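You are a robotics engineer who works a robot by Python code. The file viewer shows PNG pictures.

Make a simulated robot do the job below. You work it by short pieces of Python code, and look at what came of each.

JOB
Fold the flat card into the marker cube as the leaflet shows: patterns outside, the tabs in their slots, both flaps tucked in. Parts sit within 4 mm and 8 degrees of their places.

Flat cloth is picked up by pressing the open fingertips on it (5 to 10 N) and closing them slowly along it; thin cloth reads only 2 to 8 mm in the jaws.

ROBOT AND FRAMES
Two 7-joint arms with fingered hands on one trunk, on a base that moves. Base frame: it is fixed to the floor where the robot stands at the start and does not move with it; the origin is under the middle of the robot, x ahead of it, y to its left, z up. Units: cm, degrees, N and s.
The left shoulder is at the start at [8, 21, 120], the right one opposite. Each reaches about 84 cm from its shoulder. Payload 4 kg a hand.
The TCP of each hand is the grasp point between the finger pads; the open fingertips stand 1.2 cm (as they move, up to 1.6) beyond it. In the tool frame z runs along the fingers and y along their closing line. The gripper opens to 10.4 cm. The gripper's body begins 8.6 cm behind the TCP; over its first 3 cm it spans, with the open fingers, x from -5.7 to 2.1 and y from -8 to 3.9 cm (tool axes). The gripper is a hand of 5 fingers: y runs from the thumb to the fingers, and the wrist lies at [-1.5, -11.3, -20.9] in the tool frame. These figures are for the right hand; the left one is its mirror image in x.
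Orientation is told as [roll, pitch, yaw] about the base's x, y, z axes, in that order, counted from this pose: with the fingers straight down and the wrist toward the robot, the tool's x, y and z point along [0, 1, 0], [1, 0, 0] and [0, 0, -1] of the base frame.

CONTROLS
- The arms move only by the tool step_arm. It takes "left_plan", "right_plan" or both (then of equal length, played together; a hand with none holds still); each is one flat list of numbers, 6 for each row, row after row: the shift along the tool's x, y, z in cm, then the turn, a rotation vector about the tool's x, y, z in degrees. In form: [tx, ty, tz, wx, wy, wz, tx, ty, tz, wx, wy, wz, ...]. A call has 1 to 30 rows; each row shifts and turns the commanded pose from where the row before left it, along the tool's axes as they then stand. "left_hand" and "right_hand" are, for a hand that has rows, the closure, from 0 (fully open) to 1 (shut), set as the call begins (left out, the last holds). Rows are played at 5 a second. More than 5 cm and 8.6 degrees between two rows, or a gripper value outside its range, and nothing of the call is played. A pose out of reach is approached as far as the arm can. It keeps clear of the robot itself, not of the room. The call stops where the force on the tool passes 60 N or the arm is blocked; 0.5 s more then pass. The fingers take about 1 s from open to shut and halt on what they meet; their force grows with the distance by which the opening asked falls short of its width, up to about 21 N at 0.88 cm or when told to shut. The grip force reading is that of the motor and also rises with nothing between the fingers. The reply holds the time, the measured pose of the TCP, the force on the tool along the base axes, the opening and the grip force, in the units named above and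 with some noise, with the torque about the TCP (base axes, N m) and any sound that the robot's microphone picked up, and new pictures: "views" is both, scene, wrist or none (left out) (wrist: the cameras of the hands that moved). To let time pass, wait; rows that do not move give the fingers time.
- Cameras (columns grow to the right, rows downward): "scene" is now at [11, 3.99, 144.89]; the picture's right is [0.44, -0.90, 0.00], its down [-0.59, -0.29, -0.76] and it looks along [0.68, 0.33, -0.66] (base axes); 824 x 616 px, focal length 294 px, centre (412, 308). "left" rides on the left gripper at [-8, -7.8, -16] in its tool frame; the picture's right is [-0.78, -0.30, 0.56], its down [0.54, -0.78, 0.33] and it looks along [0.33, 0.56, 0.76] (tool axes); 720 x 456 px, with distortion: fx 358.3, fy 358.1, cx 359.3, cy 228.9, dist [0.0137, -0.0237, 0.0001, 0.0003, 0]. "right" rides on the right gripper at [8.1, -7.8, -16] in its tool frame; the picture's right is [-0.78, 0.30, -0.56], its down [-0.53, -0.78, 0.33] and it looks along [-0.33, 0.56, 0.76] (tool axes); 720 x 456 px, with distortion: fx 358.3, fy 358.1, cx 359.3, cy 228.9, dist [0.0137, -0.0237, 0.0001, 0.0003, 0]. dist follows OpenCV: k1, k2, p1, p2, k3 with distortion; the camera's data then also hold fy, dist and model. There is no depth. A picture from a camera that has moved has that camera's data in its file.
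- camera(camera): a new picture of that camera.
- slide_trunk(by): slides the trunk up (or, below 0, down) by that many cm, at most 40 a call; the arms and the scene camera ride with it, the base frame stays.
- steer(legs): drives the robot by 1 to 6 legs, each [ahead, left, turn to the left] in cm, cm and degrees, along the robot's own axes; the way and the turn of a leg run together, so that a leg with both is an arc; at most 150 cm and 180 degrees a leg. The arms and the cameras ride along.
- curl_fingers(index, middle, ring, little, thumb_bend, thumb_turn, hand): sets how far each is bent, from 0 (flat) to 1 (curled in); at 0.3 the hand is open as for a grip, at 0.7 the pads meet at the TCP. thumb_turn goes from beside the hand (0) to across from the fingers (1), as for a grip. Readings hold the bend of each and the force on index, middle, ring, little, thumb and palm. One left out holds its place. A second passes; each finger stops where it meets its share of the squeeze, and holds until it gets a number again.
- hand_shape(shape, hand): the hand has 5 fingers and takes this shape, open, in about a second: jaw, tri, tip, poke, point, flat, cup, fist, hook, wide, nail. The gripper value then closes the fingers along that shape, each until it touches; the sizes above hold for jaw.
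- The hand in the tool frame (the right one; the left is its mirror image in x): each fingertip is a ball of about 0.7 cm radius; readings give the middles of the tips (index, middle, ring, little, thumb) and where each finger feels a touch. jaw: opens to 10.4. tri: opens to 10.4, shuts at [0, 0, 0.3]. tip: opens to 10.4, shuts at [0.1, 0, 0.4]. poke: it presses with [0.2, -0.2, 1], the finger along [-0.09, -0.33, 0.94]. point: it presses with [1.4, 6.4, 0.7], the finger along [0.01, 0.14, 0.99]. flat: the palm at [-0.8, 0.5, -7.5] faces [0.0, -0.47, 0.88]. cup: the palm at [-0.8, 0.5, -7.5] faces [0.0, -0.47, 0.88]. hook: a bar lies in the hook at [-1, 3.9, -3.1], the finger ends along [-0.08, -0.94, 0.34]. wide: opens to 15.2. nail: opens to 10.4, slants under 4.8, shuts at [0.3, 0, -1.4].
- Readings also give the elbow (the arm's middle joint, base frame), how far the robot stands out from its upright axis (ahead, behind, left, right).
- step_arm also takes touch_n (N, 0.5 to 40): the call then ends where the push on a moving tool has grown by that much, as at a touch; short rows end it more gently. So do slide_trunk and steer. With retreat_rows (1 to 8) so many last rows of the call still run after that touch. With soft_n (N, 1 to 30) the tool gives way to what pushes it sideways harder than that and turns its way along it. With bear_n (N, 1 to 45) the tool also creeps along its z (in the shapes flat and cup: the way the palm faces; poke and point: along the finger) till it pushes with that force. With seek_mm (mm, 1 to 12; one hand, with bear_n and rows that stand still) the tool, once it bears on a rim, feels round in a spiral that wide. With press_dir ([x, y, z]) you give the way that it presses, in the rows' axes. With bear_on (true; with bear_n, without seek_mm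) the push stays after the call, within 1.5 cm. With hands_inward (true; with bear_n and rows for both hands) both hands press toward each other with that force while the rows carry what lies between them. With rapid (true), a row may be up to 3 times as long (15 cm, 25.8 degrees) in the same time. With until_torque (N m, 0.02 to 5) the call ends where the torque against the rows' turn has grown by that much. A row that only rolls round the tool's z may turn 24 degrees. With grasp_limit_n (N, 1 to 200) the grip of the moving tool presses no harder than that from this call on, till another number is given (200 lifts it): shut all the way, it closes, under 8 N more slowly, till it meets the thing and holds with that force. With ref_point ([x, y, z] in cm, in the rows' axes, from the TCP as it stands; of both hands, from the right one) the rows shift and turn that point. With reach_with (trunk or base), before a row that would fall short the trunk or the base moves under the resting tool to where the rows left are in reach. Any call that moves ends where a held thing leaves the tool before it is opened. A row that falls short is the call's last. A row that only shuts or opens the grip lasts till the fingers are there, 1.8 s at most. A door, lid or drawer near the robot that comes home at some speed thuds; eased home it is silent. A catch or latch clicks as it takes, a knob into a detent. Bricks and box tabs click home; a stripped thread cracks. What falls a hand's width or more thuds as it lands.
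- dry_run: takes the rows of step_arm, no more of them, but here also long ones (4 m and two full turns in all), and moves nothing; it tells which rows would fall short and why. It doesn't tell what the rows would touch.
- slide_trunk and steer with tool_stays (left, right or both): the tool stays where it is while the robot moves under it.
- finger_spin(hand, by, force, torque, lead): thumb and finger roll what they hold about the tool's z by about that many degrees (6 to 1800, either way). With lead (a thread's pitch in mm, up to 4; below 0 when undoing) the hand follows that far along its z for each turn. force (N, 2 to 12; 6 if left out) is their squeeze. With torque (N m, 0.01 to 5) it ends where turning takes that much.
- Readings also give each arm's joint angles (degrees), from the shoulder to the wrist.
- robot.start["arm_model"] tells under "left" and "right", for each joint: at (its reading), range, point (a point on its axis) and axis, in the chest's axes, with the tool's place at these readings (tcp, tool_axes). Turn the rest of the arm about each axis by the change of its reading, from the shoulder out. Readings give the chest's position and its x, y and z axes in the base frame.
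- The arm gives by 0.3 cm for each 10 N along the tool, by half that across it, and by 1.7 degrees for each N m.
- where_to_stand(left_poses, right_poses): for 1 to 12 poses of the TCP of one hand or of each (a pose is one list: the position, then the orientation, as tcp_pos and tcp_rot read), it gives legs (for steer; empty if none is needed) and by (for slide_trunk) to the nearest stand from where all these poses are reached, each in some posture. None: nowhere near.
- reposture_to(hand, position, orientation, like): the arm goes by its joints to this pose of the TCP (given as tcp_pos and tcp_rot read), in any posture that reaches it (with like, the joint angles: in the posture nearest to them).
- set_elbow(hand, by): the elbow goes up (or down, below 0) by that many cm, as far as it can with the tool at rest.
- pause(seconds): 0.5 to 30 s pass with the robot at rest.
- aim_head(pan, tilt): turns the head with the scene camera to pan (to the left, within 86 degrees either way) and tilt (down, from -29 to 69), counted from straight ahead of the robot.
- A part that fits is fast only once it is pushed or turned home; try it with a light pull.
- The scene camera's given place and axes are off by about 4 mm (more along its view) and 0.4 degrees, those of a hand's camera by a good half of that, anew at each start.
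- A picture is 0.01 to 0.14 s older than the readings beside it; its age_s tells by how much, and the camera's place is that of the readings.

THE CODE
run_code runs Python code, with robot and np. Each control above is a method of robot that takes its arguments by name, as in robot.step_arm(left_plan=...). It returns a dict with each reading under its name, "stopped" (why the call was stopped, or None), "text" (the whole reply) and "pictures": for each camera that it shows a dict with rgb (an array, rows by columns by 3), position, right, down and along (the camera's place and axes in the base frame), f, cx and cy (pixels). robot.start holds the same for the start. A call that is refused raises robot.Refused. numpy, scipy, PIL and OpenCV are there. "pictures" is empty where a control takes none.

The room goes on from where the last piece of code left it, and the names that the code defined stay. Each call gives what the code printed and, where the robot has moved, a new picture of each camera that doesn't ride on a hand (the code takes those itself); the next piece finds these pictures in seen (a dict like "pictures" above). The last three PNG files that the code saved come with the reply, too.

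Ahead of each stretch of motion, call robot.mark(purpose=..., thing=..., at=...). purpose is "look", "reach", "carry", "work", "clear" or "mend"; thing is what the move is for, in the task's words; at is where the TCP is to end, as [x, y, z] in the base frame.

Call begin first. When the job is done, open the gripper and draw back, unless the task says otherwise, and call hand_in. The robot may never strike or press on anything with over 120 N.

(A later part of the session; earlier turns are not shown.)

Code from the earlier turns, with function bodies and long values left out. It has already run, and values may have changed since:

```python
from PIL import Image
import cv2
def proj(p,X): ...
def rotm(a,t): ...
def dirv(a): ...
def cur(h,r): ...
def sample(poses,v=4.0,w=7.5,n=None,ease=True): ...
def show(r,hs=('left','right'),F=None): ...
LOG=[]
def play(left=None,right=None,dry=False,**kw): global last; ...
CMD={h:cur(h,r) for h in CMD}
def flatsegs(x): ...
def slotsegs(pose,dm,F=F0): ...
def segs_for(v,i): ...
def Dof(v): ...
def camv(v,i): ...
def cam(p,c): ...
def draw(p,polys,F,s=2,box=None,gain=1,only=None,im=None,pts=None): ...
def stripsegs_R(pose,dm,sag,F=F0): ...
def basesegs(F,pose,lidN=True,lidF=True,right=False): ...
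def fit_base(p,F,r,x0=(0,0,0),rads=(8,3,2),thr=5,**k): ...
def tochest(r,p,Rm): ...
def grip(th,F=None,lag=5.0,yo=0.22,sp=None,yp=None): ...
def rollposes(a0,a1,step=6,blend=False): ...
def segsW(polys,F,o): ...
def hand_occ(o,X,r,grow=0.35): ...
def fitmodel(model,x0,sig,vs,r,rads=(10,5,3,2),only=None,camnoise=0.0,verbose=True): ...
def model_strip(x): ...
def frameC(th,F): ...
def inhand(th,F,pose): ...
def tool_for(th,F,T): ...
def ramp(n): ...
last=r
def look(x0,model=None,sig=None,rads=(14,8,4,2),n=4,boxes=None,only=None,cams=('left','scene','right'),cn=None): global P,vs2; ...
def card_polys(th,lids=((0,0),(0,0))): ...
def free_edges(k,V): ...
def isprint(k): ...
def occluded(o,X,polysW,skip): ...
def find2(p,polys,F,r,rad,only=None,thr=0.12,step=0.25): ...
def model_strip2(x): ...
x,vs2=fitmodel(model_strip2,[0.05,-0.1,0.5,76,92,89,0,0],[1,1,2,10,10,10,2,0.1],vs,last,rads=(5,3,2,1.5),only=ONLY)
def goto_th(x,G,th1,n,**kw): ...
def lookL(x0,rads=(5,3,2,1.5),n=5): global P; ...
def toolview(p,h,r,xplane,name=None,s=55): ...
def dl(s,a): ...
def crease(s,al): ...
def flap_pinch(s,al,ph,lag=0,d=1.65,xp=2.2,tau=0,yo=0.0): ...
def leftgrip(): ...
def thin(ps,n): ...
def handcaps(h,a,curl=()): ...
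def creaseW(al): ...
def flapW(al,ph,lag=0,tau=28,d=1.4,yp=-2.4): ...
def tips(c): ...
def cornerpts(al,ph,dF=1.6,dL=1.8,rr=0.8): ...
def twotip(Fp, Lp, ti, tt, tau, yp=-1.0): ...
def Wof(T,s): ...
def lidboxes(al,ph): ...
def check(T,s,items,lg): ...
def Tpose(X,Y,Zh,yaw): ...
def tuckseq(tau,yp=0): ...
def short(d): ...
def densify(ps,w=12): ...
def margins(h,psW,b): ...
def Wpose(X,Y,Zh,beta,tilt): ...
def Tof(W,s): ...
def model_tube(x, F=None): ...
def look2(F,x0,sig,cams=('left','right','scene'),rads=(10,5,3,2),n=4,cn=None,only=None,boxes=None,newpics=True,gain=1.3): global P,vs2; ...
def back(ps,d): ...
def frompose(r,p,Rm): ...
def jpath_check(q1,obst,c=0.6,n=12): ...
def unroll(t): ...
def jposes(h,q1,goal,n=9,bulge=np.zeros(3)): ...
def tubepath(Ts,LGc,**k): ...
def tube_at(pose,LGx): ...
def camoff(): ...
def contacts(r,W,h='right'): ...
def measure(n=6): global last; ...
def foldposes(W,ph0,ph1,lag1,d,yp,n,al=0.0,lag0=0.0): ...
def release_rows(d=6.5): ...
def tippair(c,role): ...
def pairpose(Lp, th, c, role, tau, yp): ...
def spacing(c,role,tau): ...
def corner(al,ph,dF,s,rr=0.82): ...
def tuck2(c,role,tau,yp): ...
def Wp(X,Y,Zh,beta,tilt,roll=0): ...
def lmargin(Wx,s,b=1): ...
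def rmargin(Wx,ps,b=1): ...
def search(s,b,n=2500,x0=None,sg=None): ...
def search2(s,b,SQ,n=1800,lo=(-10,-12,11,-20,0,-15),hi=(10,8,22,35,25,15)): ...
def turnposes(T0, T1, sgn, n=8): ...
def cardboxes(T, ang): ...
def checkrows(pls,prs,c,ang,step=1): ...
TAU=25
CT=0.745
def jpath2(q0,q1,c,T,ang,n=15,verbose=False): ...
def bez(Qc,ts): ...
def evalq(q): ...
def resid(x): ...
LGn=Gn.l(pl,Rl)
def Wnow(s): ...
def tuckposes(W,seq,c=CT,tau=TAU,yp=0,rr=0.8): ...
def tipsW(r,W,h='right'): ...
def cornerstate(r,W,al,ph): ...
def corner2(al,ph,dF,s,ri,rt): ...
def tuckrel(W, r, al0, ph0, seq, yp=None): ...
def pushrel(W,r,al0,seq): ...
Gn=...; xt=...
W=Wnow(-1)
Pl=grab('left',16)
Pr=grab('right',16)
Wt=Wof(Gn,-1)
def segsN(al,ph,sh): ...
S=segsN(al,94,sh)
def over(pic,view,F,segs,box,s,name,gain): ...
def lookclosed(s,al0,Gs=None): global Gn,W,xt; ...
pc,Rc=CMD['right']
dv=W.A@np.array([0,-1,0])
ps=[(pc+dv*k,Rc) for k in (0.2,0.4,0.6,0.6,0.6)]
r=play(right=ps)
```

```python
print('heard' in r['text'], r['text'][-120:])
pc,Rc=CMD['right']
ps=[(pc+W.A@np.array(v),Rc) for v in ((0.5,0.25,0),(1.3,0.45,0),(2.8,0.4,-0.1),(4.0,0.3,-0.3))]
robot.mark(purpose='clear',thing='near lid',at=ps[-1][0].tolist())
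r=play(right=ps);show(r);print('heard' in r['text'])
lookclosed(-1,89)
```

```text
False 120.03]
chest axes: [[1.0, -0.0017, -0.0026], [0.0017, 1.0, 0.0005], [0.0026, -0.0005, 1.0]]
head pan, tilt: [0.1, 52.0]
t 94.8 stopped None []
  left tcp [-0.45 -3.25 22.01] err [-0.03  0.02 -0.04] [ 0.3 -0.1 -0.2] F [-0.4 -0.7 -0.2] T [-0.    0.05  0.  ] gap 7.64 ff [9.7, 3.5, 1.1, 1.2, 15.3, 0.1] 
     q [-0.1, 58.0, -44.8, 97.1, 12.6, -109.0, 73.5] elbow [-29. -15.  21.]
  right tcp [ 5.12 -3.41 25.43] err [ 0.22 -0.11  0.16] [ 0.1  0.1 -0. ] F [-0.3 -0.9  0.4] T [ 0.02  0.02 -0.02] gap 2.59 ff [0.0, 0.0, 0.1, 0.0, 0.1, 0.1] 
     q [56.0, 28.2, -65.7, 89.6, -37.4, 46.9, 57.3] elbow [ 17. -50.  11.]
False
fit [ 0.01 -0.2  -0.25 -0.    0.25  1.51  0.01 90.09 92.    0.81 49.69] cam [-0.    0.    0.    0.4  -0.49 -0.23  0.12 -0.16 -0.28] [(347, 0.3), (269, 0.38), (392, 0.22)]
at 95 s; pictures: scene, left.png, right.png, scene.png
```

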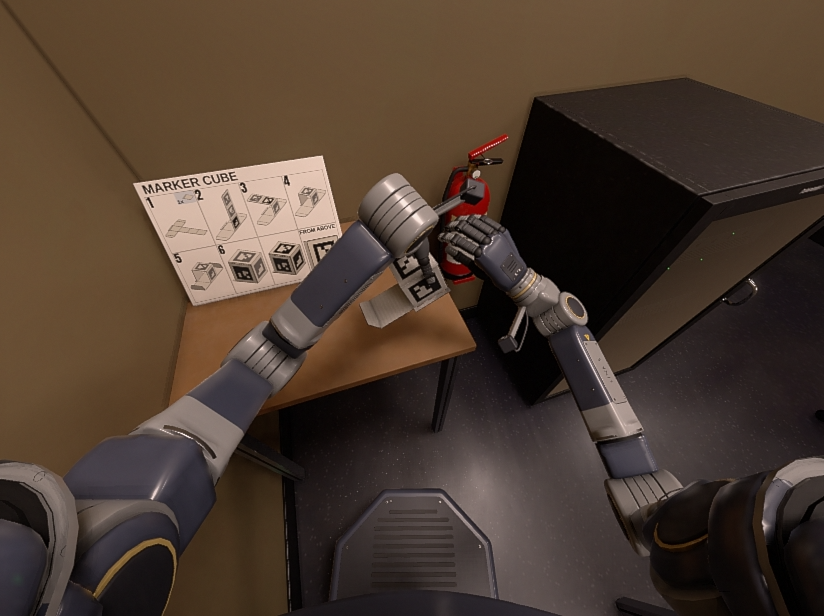

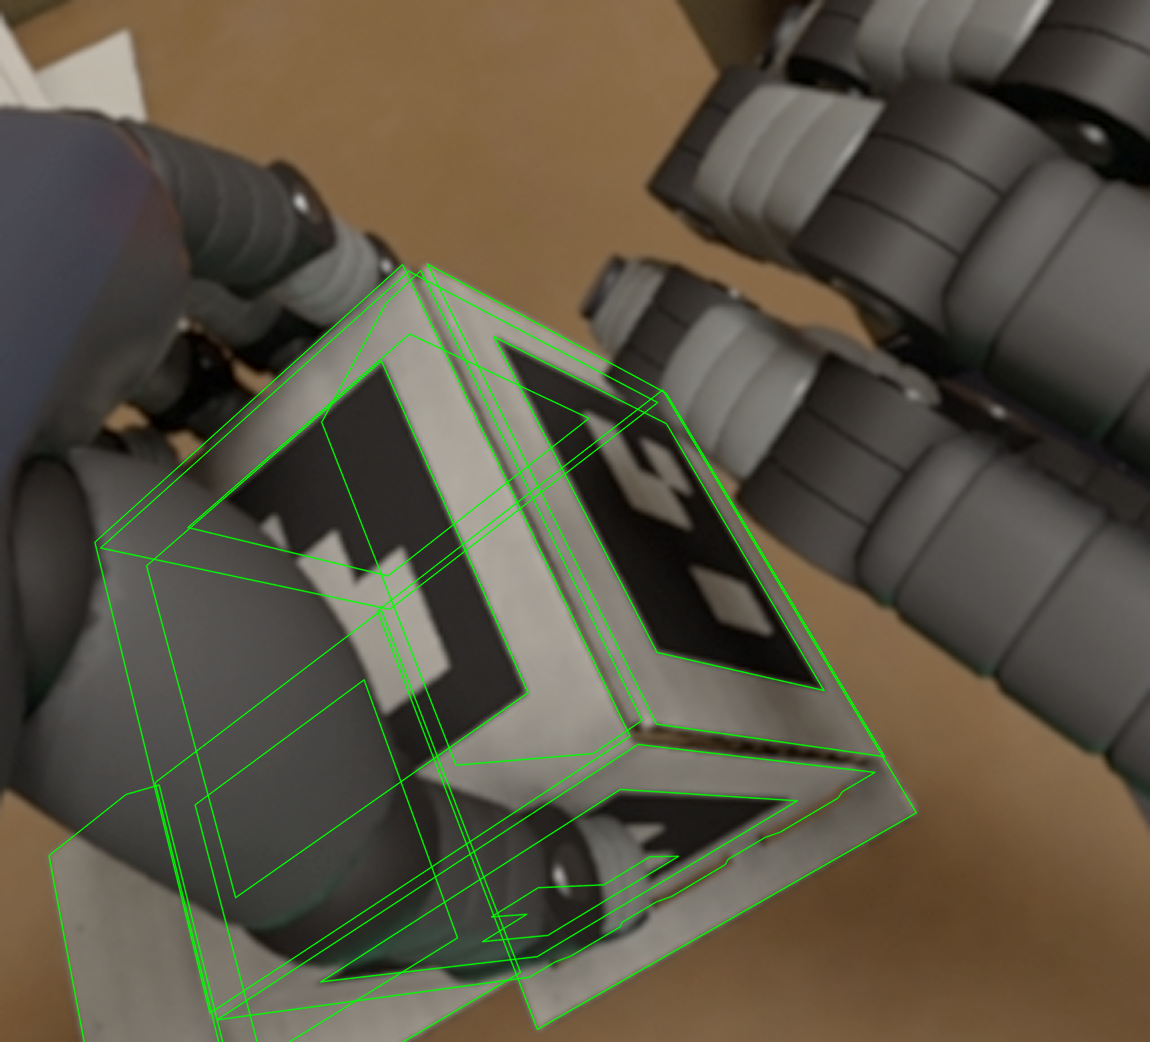

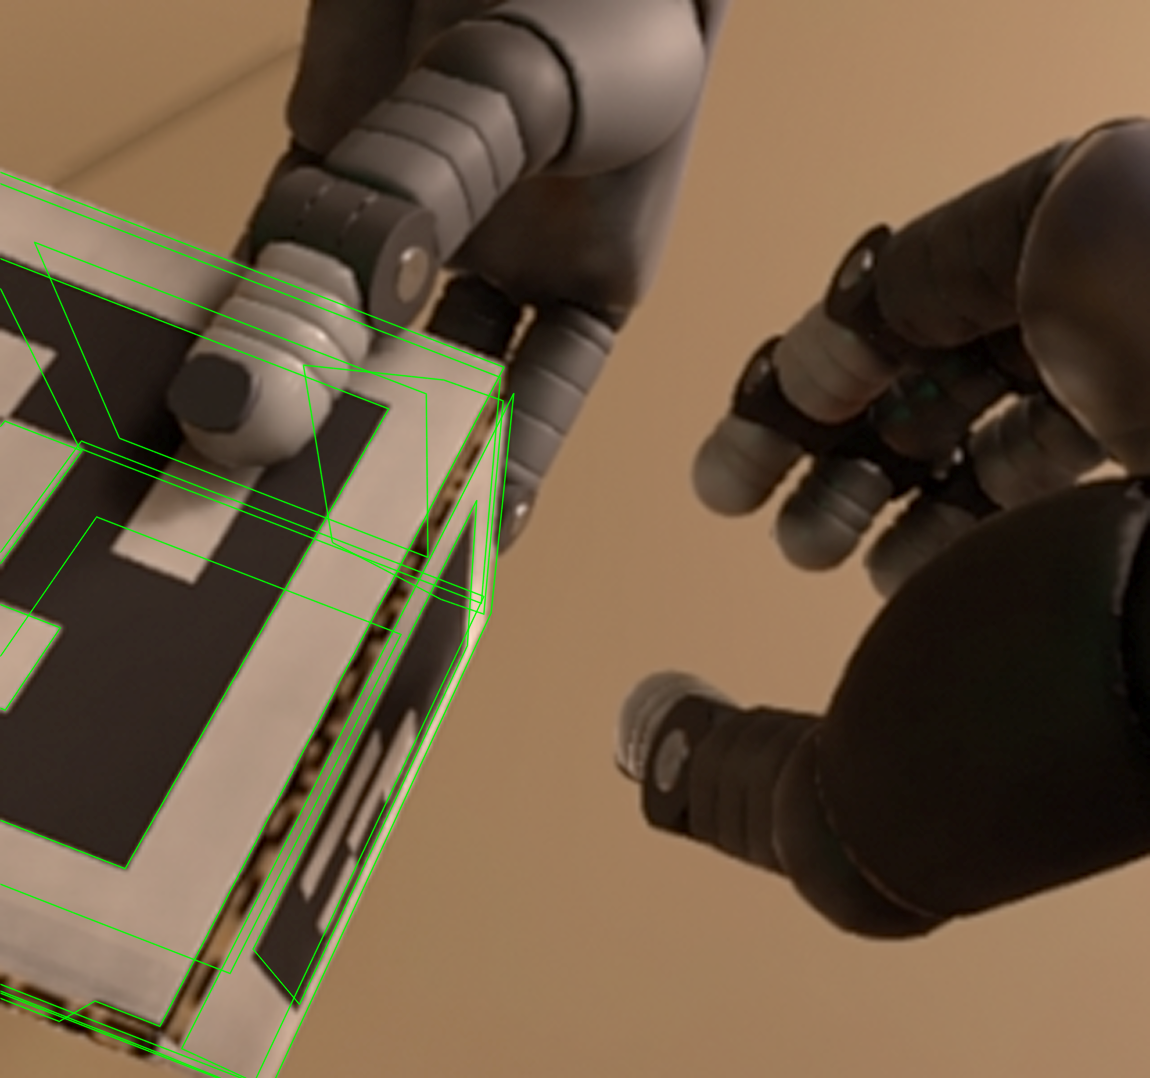

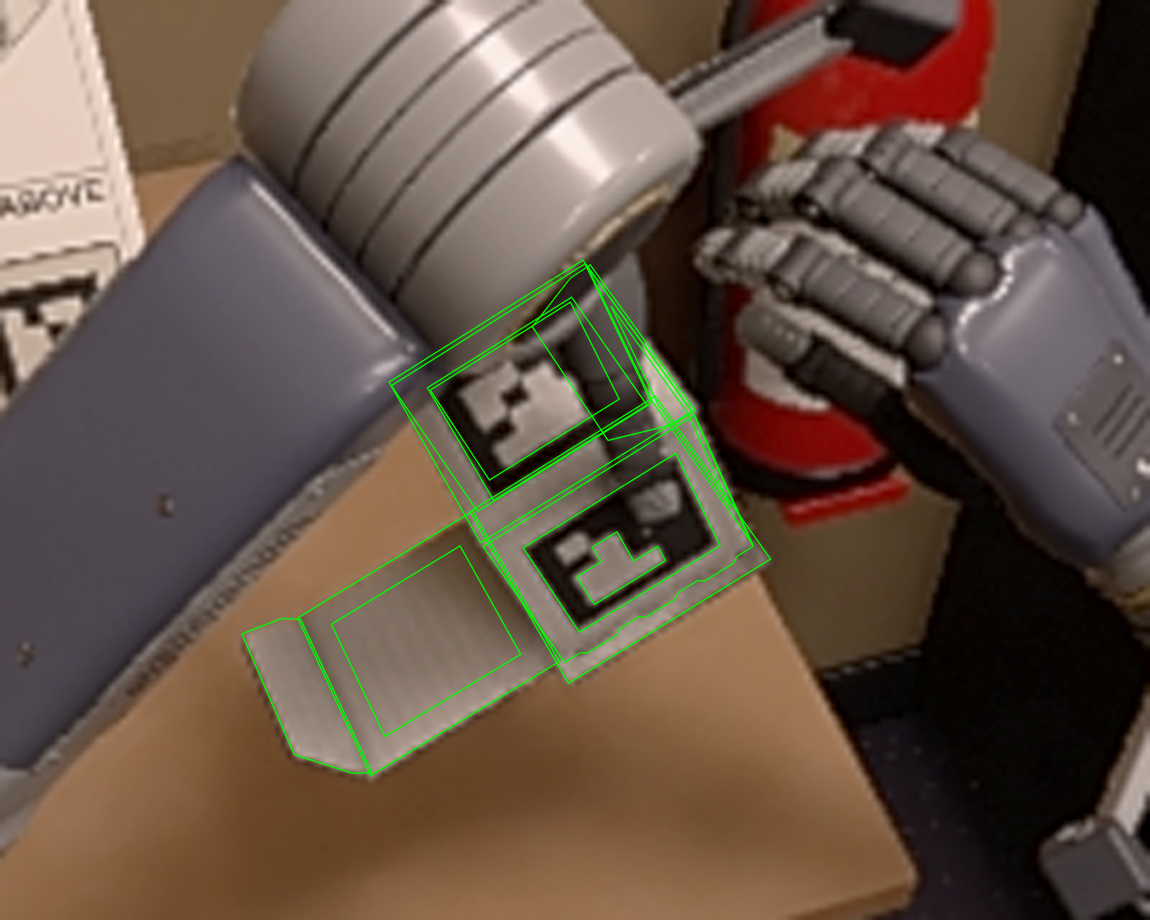

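```python
LGc=Gn.l(*CMD['left']);LGn=Gn.l(*cur('left',r))
for (X,Y,Zh,be,ti_) in [(0,-3,15.5,12,18),(0,-3,15.5,18,18),(-2,-4,15.5,18,18),(-2,-4,15.5,24,18),(-3,-4,15,24,20),(0,-3,15.5,12,12)]:
    Wx=Wpose(X,Y,Zh,be,ti_);ml,ql=lmargin(Wx,1);s_=''
    for tau in (25,):
        sq=tuck2(0.745,0,tau,0);mt,(Qt,_)=rmargin(Wx,[q[0] for q in sq],0);ck=check(Tof(Wx,1),1,sq,LGc)
        s_+=' | tau%d tuck %d clr %s hands %s'%(tau,mt,ck.min(0).round(1),ck[:,0].round(1))
    print((X,Y,Zh,be,ti_),'left %d'%ml,ql.round(),s_)
Wx=Wpose(-2,-4,15.5,20,18)
for tau,yp in [(25,0),(25,-1),(35,0),(35,1),(45,0),(45,1),(40,0.5)]:
    sq=tuck2(0.745,0,tau,yp);mt,_=rmargin(Wx,[q[0] for q in sq],0);ck=check(Tof(Wx,1),1,sq,LGc);print(tau,yp,round(mt),ck.min(0).round(1),ck[:,0].round(1))
```

```text
(0, -3, 15.5, 12, 18) left 26 [  19.   95.  -90.   58.  135.  -89. -120.]  | tau25 tuck 47 clr [1.6 3.3 0.2 0.6 0.7] hands [10.7 10.3  9.5  8.4  6.   4.4  3.4  1.8  1.6]
(0, -3, 15.5, 18, 18) left 30 [  22.   93.  -86.   63.  130.  -85. -112.]  | tau25 tuck 50 clr [1.6 2.3 0.2 0.6 0.7] hands [10.7 10.3  9.5  8.4  6.   4.4  3.4  1.8  1.6]
(-2, -4, 15.5, 18, 18) left 31 [  26.   93.  -86.   69.  130.  -84. -111.]  | tau25 tuck 47 clr [1.6 3.2 0.2 0.6 0.7] hands [10.7 10.3  9.5  8.4  6.   4.4  3.4  1.8  1.6]
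(-2, -4, 15.5, 24, 18) left 33 [  28.   90.  -82.   74.  126.  -81. -103.]  | tau25 tuck 48 clr [1.6 2.1 0.2 0.6 0.7] hands [10.7 10.3  9.5  8.4  6.   4.4  3.4  1.8  1.6]
(-3, -4, 15, 24, 20) left 34 [  32.   89.  -83.   77.  126.  -79. -105.]  | tau25 tuck 49 clr [1.6 1.8 0.2 0.6 0.7] hands [10.7 10.3  9.5  8.4  6.   4.4  3.4  1.8  1.6]
(0, -3, 15.5, 12, 12) left 22 [  13.   99.  -97.   51.  140.  -92. -119.]  | tau25 tuck 46 clr [1.6 3.2 0.2 0.6 0.7] hands [10.7 10.3  9.5  8.4  6.   4.4  3.4  1.8  1.6]
25 0 49 [1.6 2.8 0.2 0.6 0.7] [10.7 10.3  9.5  8.4  6.   4.4  3.4  1.8  1.6]
25 -1 46 [1.2 3.6 0.2 0.6 0.7] [10.5 10.1  9.2  8.   5.7  4.1  3.1  1.6  1.2]
35 0 42 [ 2.  -0.7  0.2  0.8  0.7] [11.  10.6  9.8  8.4  6.2  4.7  3.8  2.4  2. ]
35 1 42 [ 2.5 -1.5  0.2  0.8  0.7] [11.3 11.  10.2  8.9  6.7  5.2  4.3  2.8  2.5]
45 0 29 [ 2.4 -3.9  0.2  0.9  0.8] [11.3 11.  10.   8.4  6.2  4.9  4.1  2.8  2.4]
45 1 28 [ 3.  -4.9  0.2  0.9  0.8] [11.6 11.3 10.5  8.9  6.9  5.5  4.7  3.4  3. ]
40 0.5 36 [ 2.5 -2.9  0.2  0.9  0.8] [11.3 11.  10.2  8.6  6.6  5.1  4.3  2.9  2.5]
at 95 s; pictures: none, as the robot has not moved
```

```python
WF2=Wpose(-1,-4.5,16,17,18);TF2=Tof(WF2,1)
Ts,yaw=turnposes(Gn,TF2,-1);print(yaw)
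pl_=tubepath(Ts,LGc,v=4,w=8);n=len(pl_);print(n,margins('left',thin(pl_,12),1))
YP=0.2
goal=WF2.w(*pairpose(corner(-15,35,1.9,4.26)[0]+np.array([0.3,0,0]),6,CT,0,TAU,YP))
Wm=Wpose(-0.5,-4,16,10,18)
kp=[CMD['right'],Wm.w(*pairpose(np.array([10.3,0,2.6]),66,CT,0,TAU,0)),WF2.w(*pairpose(np.array([10.8,0,-0.8]),33,CT,0,TAU,0)),goal]
pr_=sample(kp,n=n-4);pr_+=[pr_[-1]]*4
ck=checkrows(pl_,pr_,CT,((90,90),(1,51)));print(ck.round(1).T,margins('right',thin(pr_,12),0))
d=play(left=pl_,right=pr_,dry=True)
if ck.min()>1.2 and 'every row' in d['text']:
    robot.mark(purpose='carry',thing='box (turn its far lid toward the right hand)',at=pl_[-1][0].tolist())
    r=play(left=pl_,right=pr_);show(r)
    x0=np.r_[np.zeros(6),xt[6:]]
    xt,Gn=look2(tube_at(cur('left',r),LGn),x0,[0.3,0.3,0.3,2,2,2,0.5,2,0.05,3,5]);print(xt.round(2))
```

```text
-168.4113874405144
23 (29, array([88., 88., 88.]), array([ 18.,  92., -85.,  98.,  52., -86., 102.]), array([  24.,   93.,  -85.,   68.,  131.,  -84., -111.]))
[[ 4.5  4.6  4.7  4.7  4.7  4.5  4.5  4.7  5.1  5.8  6.3  6.9  7.3  7.6  8.   8.5  8.8  9.2  9.5  9.9 10.4 10.9 11.1]
 [15.9 15.  14.  12.9 11.9 10.8  9.7  8.7  7.6  6.6  5.6  4.7  3.9  3.4  3.2  3.3  3.6  4.   4.2  4.2  4.2  4.2  4.2]
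 [ 2.8  3.2  3.4  3.3  3.2  3.3  3.6  3.7  4.   4.5  4.9  5.1  5.   4.4  3.9  3.1  2.3  1.6  1.4  1.4  1.4  1.5  1.5]] (46, array([36., 52., 52.]), array([ 58.,  32., -73.,  87., -26.,  45.,  52.]), array([  49.,   33., -101.,   73.,   72.,   61.,   50.]))
dry 23 every row is in reach
left fingertips at the last pose, as now bent (base frame): [[59.5, 28.9, 103.3], [60.4, 27.6, 104.0], [61.2, 26.4, 104.9], [61.7, 25.8, 106.7], [67.3, 33.6, 103.8]]
right fingertips at the last pose, as now bent (base frame): [[73.4, 17.2, 100.6], [74.2, 17.3, 99.2], [74.8, 17.0, 97.6], [74.8, 16.3, 95.8], [71.2, 20.3, 99.0]]
t 99.9 stopped None []
  left tcp [-4.05 -5.49 21.91] err [-0.07  0.09 -0.04] [-0.4 -0.2 -0.4] F [0.1 0.1 0.6] T [0.01 0.02 0.01] gap 7.65 ff [9.0, 4.0, 1.6, 1.8, 16.4, 0.0] 
     q [15.7, 72.7, -50.6, 68.0, 98.0, -104.6, -101.5] elbow [-36. -10.  28.]
  right tcp [10.55 -1.1  17.44] err [-0.   -0.08  0.15] [ 0.1  0.3 -0. ] F [-1.   0.   0.1] T [0.04 0.02 0.04] gap 2.59 ff [0.0, 0.0, 0.0, 0.1, 0.0, 0.1] 
     q [31.4, 8.0, -48.6, 74.3, 23.8, 42.0, 71.8] elbow [  7. -51.   8.]
fit [-0.04  0.21  0.2   0.02  0.74 -1.92  0.15 90.05 92.    1.56 50.01] cam [-0.   -0.   -0.    0.17  0.18 -0.03 -0.04  0.28 -0.24] [(406, 0.2), (132, 0.29), (253, 0.3)]
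[-0.04  0.21  0.2   0.02  0.74 -1.92  0.15 90.05 92.    1.56 50.01]
at 100 s; pictures: scene, left.png, right.png, scene.png
```

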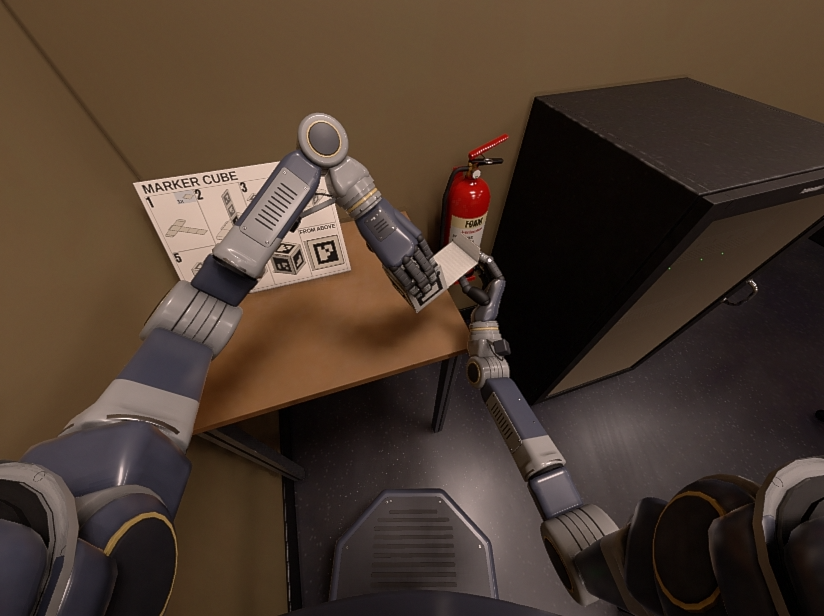

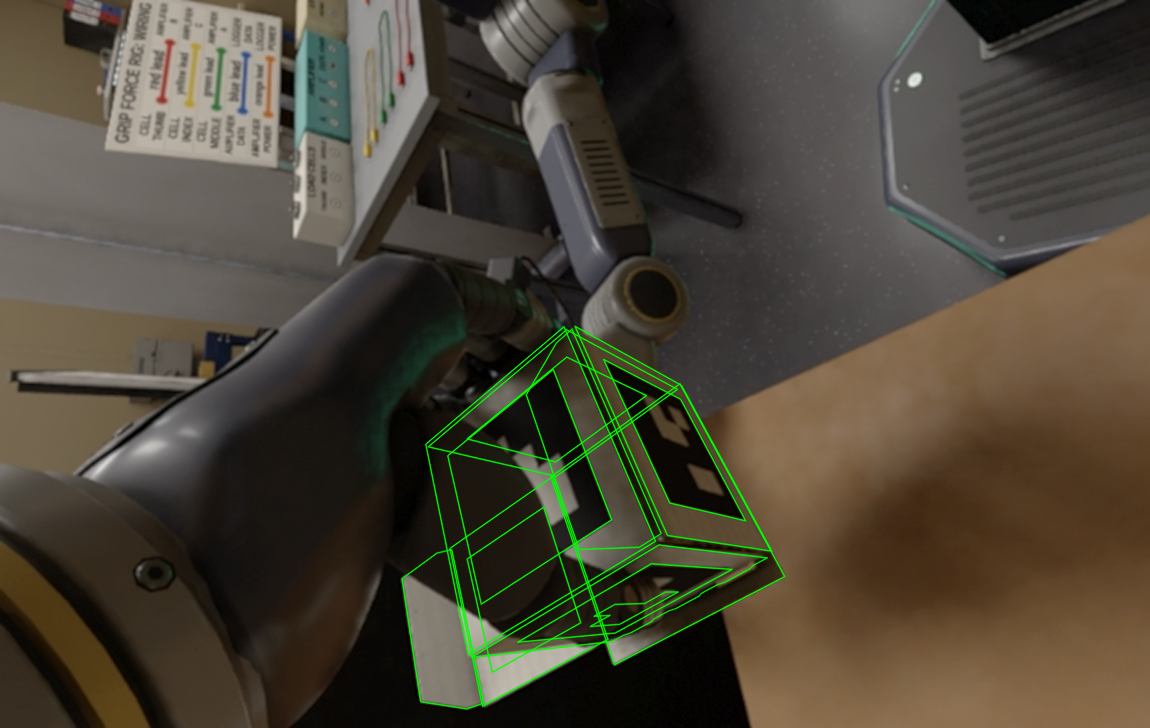

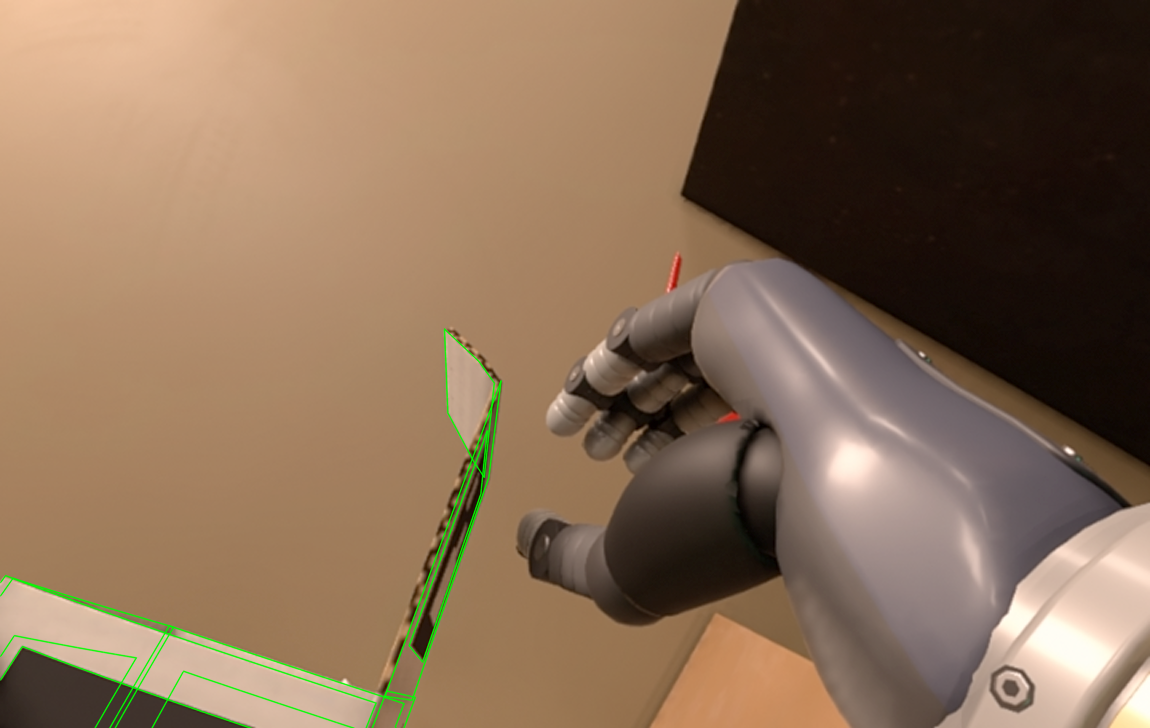

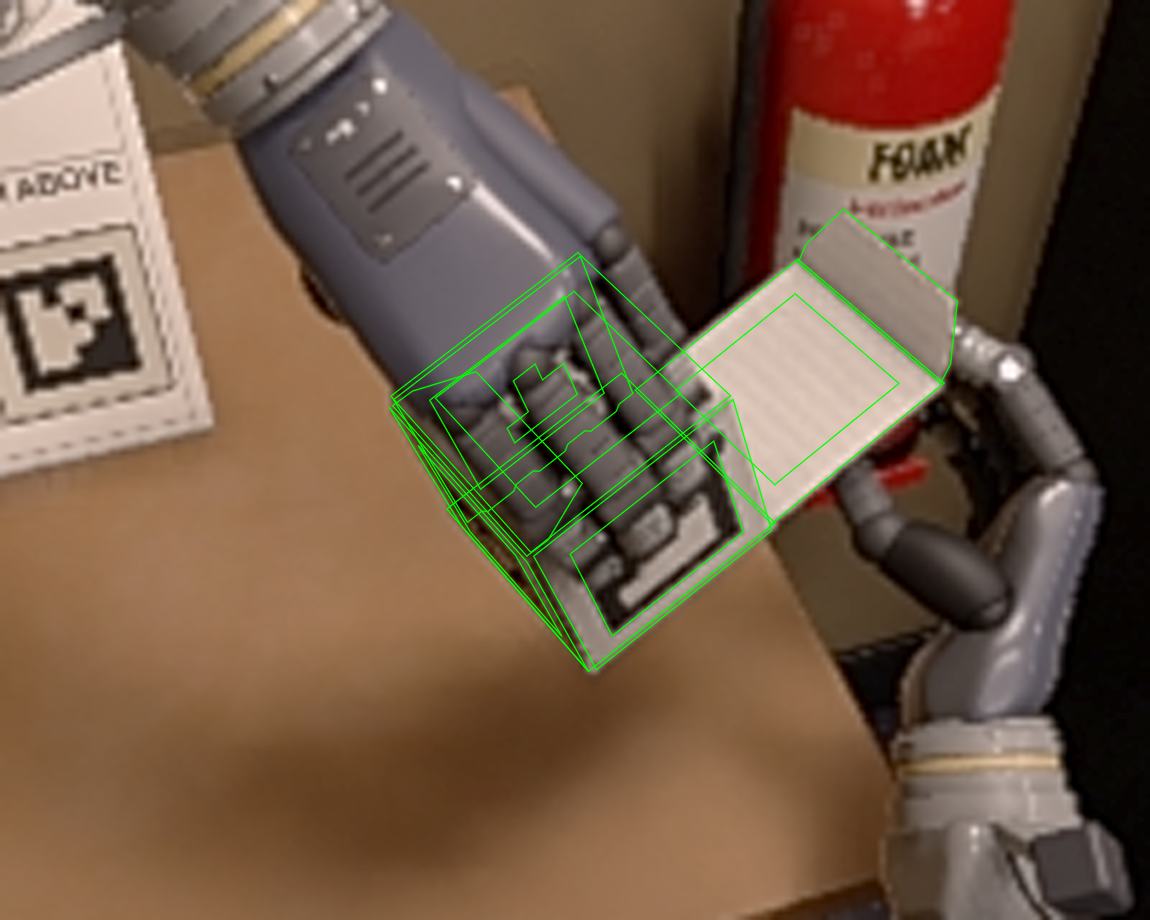

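```python
W=Wnow(1);print(tipsW(r,W))
s_=spacing(CT,0,TAU);kp=[]
for al,ph,dF in [(1,34,1.9),(20,42,1.9),(38,53,1.9),(50,80,1.7),(57,99,1.5),(61,106,1.45)]:
    Lp,th,dL=corner2(al,ph,dF,s_,0.66,0.9);kp.append(W.w(*pairpose(Lp+np.array([-0.15,0,-0.05])*al/61,th,CT,0,TAU,YP)))
ps=sample([CMD['right']]+kp,v=1.5,w=5.5);print(len(ps))
d=play(right=ps,dry=True)
if 'every row' in d['text']:
    robot.mark(purpose='work',thing='far lid (fold up, flap bent in)',at=ps[-1][0].tolist())
    r=play(right=ps);show(r);print(contacts(r,W),tipsW(r,W))
    x0=np.r_[np.zeros(6),xt[6:]];x0[9]=61;x0[10]=103
    xt,Gn=look2(Gn,x0,[0.3,0.3,0.3,2,2,2,0.5,2,0.05,8,15],rads=(14,8,5,3,2))
    W=Wnow(1);cornerstate(r,W,xt[9],xt[10])
```

```text
[[13.52  0.42 -1.98]
 [13.44  1.1  -3.49]
 [13.48  1.43 -5.11]
 [13.58  1.07 -7.02]
 [ 9.51  0.45 -2.44]]
18
dry 18 every row is in reach
right fingertips at the last pose, as now bent (base frame): [[67.3, 24.9, 107.7], [68.7, 24.1, 108.2], [69.8, 23.0, 108.7], [70.5, 21.3, 109.4], [68.5, 23.6, 104.0]]
t 103.9 stopped None []
  left tcp [-4.04 -5.5  21.87] err [-0.06  0.09 -0.08] [-0.1 -0.1 -0.1] F [-0.5  0.3 -1.6] T [-0.02  0.08  0.01] gap 7.53 ff [8.7, 4.0, 1.5, 1.3, 16.0, 0.0] 
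     q [15.9, 72.5, -50.7, 68.6, 97.7, -104.3, -101.3] elbow [-36. -10.  28.]
  right tcp [ 4.27 -3.32 23.88] err [0.14 0.13 0.01] [0.  0.2 0.2] F [ 0.3 -0.2  2.1] T [-0.01  0.   -0.02] gap 2.65 ff [1.7, 0.0, 0.0, 0.0, 0.1, 0.1] 
     q [48.3, 33.2, -62.2, 77.2, -29.2, 60.8, 58.2] elbow [ 19. -47.  12.]
[[6.27, 0.13, 7.23], None, None, None, None] [[ 6.59  0.02  7.73]
 [ 8.07  0.78  7.55]
 [ 9.69  1.12  7.63]
 [11.6   0.76  7.77]
 [ 7.02  0.25  3.4 ]]
fit [-0.14 -0.12 -0.16 -3.23  0.05  0.43  0.18 89.98 92.   64.72 87.5 ] cam [-0.   -0.    0.    0.15  0.1   0.04 -0.13  0.31 -0.04] [(391, 0.21), (281, 0.23), (214, 0.3)]
index: along flap 1.29, off face 0.76 | thumb: from crease 2.78, off face 1.20 | middle along -0.09 off 1.37 | flap tip [4.88 0.   8.32]
at 104 s; pictures: scene, left.png, right.png, scene.png
```

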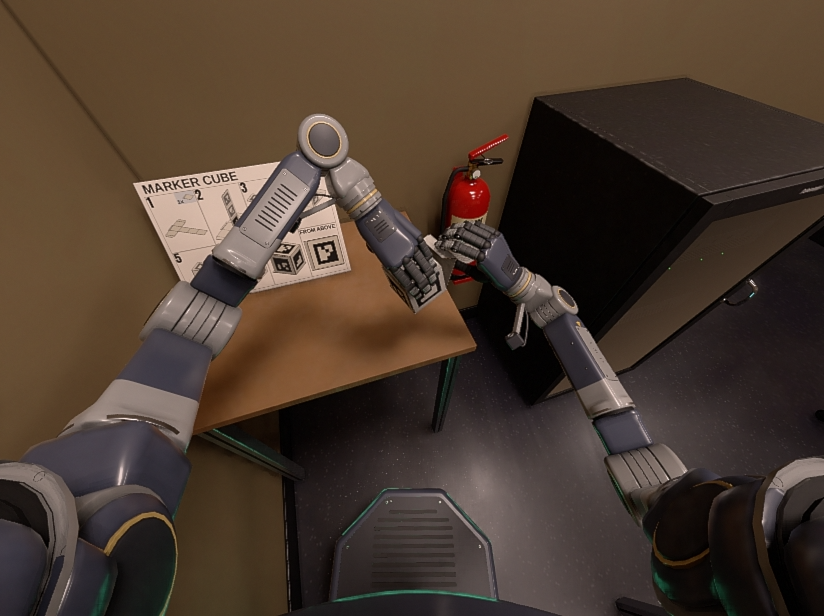

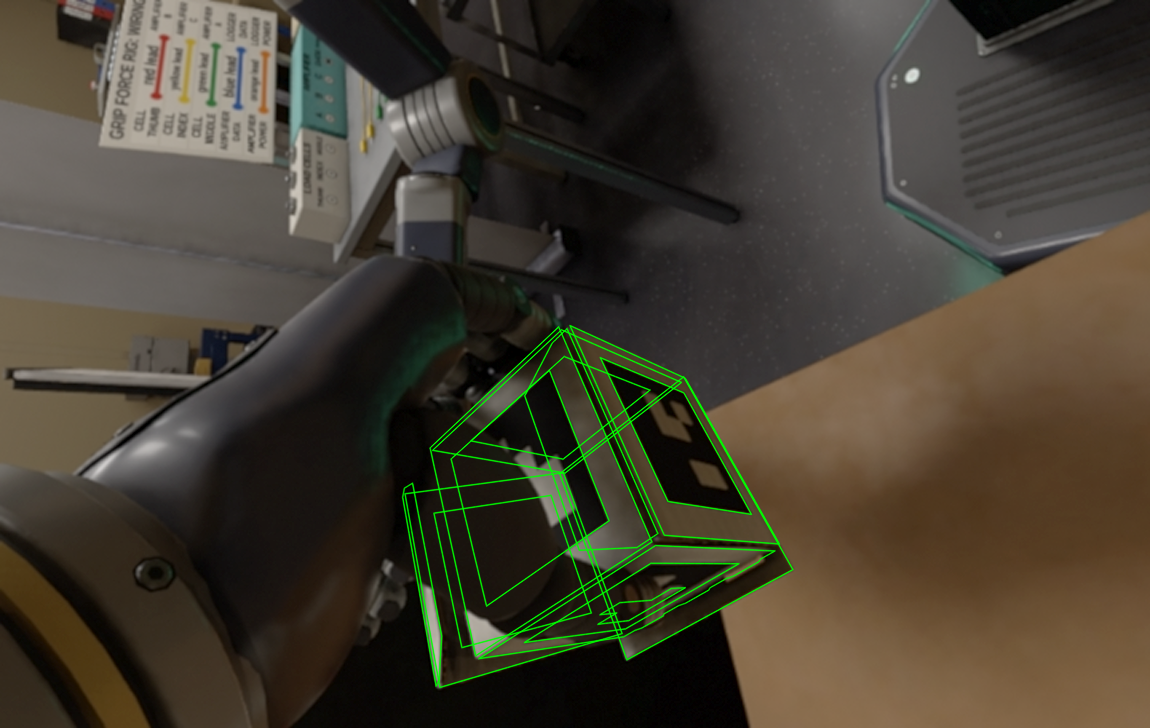

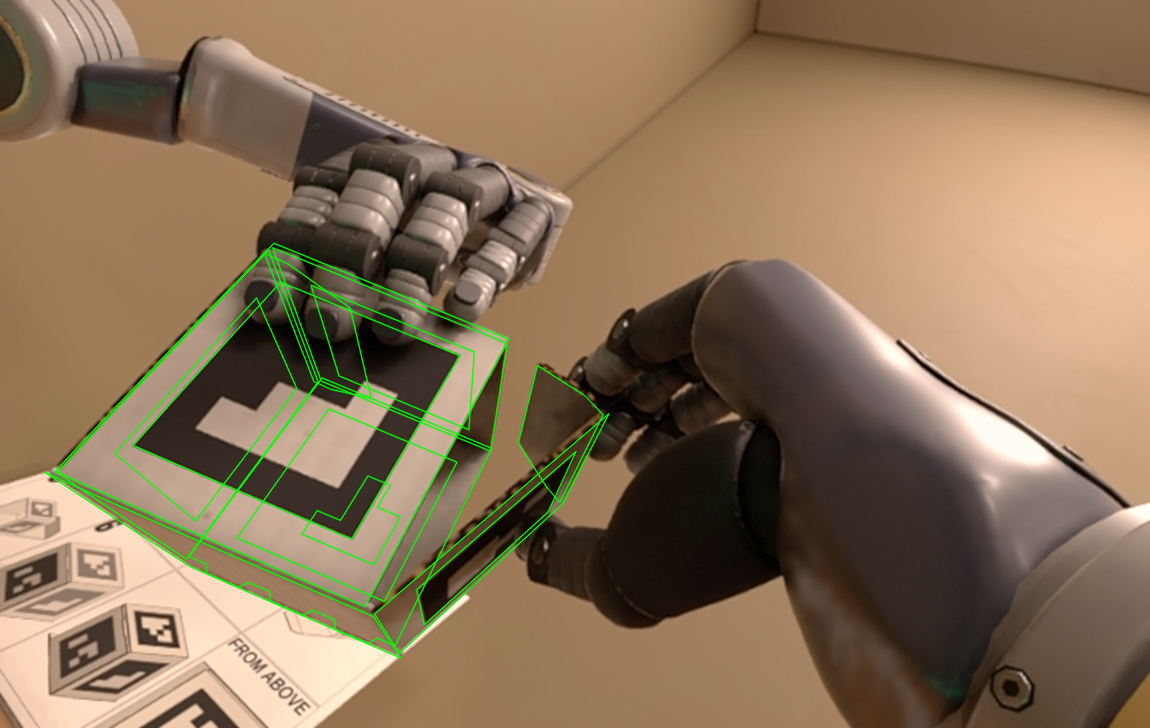

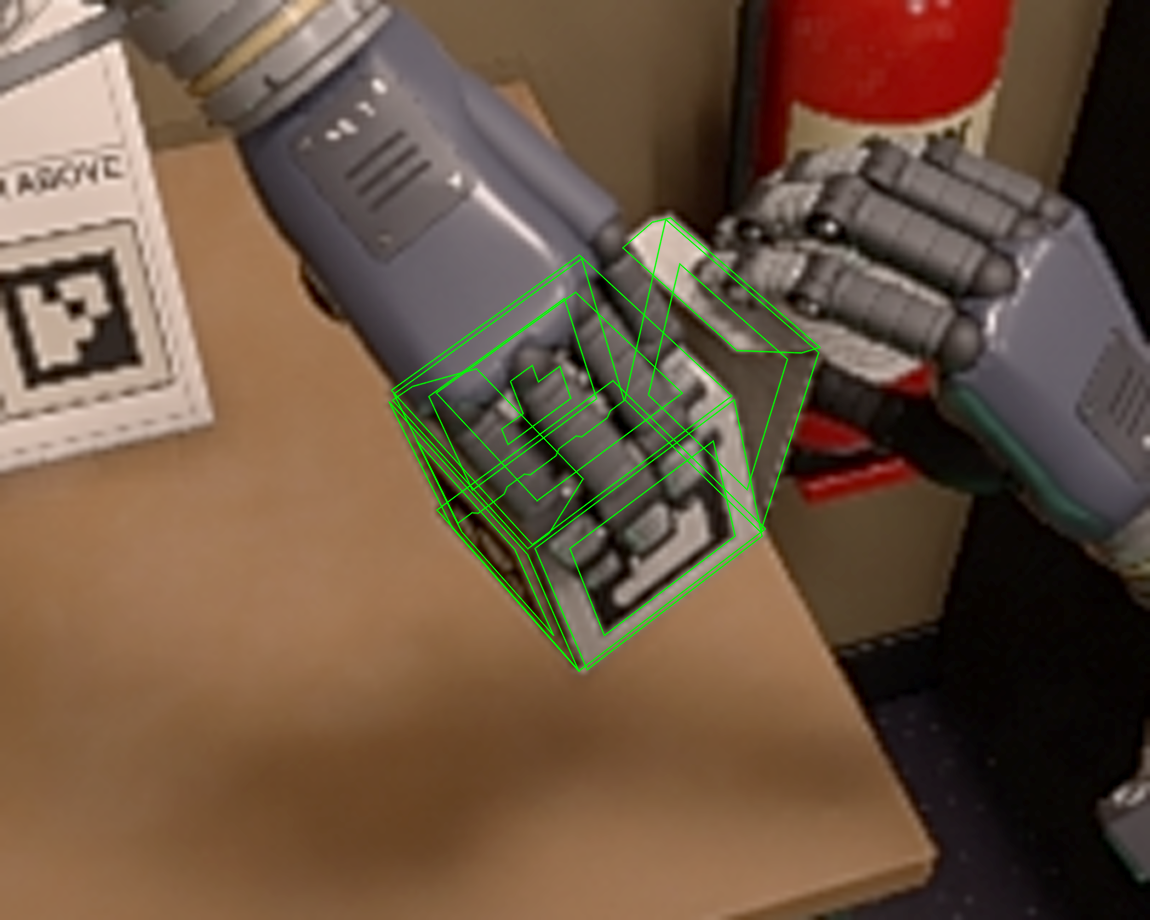

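```python
def tuckrel2(W,r,seq,ri,rt):
    T=tipsW(r,W);v=T[0]-T[4];s=np.hypot(v[0],v[2]);th0=np.degrees(np.arctan2(v[2],v[0]));L0=T[4]*[1,0,1]
    pc,Rc=W.l(*CMD['right']);piv=pc+Rc@tips(CT)[1];out=[];print('now thumb',L0,'index',T[0],'th',round(th0,1))
    for al,ph,dF in seq:
        L1,th1,dL=corner2(al,ph,dF,s,ri,rt);Rr=rotm([0,-1,0],np.radians(th1-th0))
        out.append(W.w(piv+L1-L0+Rr@(pc-piv),Rr@Rc));print(al,ph,'th',round(th1,1),'dL',round(dL,2),'thumb',L1.round(2),'index',(L1+s*dirv(th1)).round(2),'flap tip',(creaseW(al)+2.76*dirv(al+ph)).round(2))
    return out
kp=tuckrel2(W,r,[(64.5,100,1.28),(65,110,1.28),(66.5,113,1.3)],0.66,1.0)
ps=sample([CMD['right']]+kp,v=0.3,w=3);print(len(ps))
robot.mark(purpose='work',thing='far flap (bend in)',at=ps[-1][0].tolist())
r=play(right=ps);show(r);print(contacts(r,W))
x0=np.r_[np.zeros(6),xt[6:]];x0[9]=66.5;x0[10]=108
xt,Gn=look2(Gn,x0,[0.3,0.3,0.3,2,2,2,0.5,2,0.05,5,10],rads=(12,8,5,3,2),boxes=dict(right=(230,150,470,400)))
W=Wnow(1);cornerstate(r,W,xt[9],xt[10])
```

```text
now thumb [ 7.22 -0.    4.01] index [ 6.54 -0.22  8.31] th 99.0
64.5 100 th 97.6 dL 3.22 thumb [6.87 0.   3.68] index [6.29 0.   8.  ] flap tip [4.69 0.   7.76]
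65 110 th 98.9 dL 3.43 thumb [6.74 0.   3.52] index [6.07 0.   7.82] flap tip [4.54 0.   7.29]
66.5 113 th 100.8 dL 3.5 thumb [6.63 0.   3.53] index [5.81 0.   7.81] flap tip [4.34 0.   7.16]
5
t 105.2 stopped None []
  left tcp [-4.04 -5.5  21.86] err [-0.06  0.09 -0.09] [ 0.   0.  -0.1] F [-0.   0.2 -1.7] T [-0.05  0.11  0.06] gap 7.58 ff [8.7, 3.9, 1.6, 0.3, 15.1, 0.1] 
     q [15.9, 72.5, -50.7, 68.6, 97.7, -104.3, -101.2] elbow [-36. -10.  28.]
  right tcp [ 3.57 -3.59 23.25] err [-0.06  0.    0.02] [0.  0.5 0. ] F [-0.1 -1.   2.3] T [ 0.01  0.03 -0.04] gap 2.57 ff [2.0, 0.0, 0.0, 0.0, 0.2, 0.0] 
     q [48.5, 32.6, -62.8, 77.2, -30.3, 61.2, 57.0] elbow [ 19. -47.  12.]
[[5.37, -0.22, 7.39], None, None, None, None]
fit [-0.   -0.23 -0.18 -5.3   0.54 -0.3   0.17 89.94 92.   70.37 98.16] cam [-0.   -0.    0.    0.17  0.14  0.07  0.05  0.25 -0.22] [(385, 0.25), (339, 0.25), (295, 0.28)]
index: along flap 1.44, off face 0.92 | thumb: from crease 2.62, off face 0.94 | middle along -0.03 off 1.39 | flap tip [3.91 0.   7.88]
at 105 s; pictures: scene, left.png, right.png, scene.png
```

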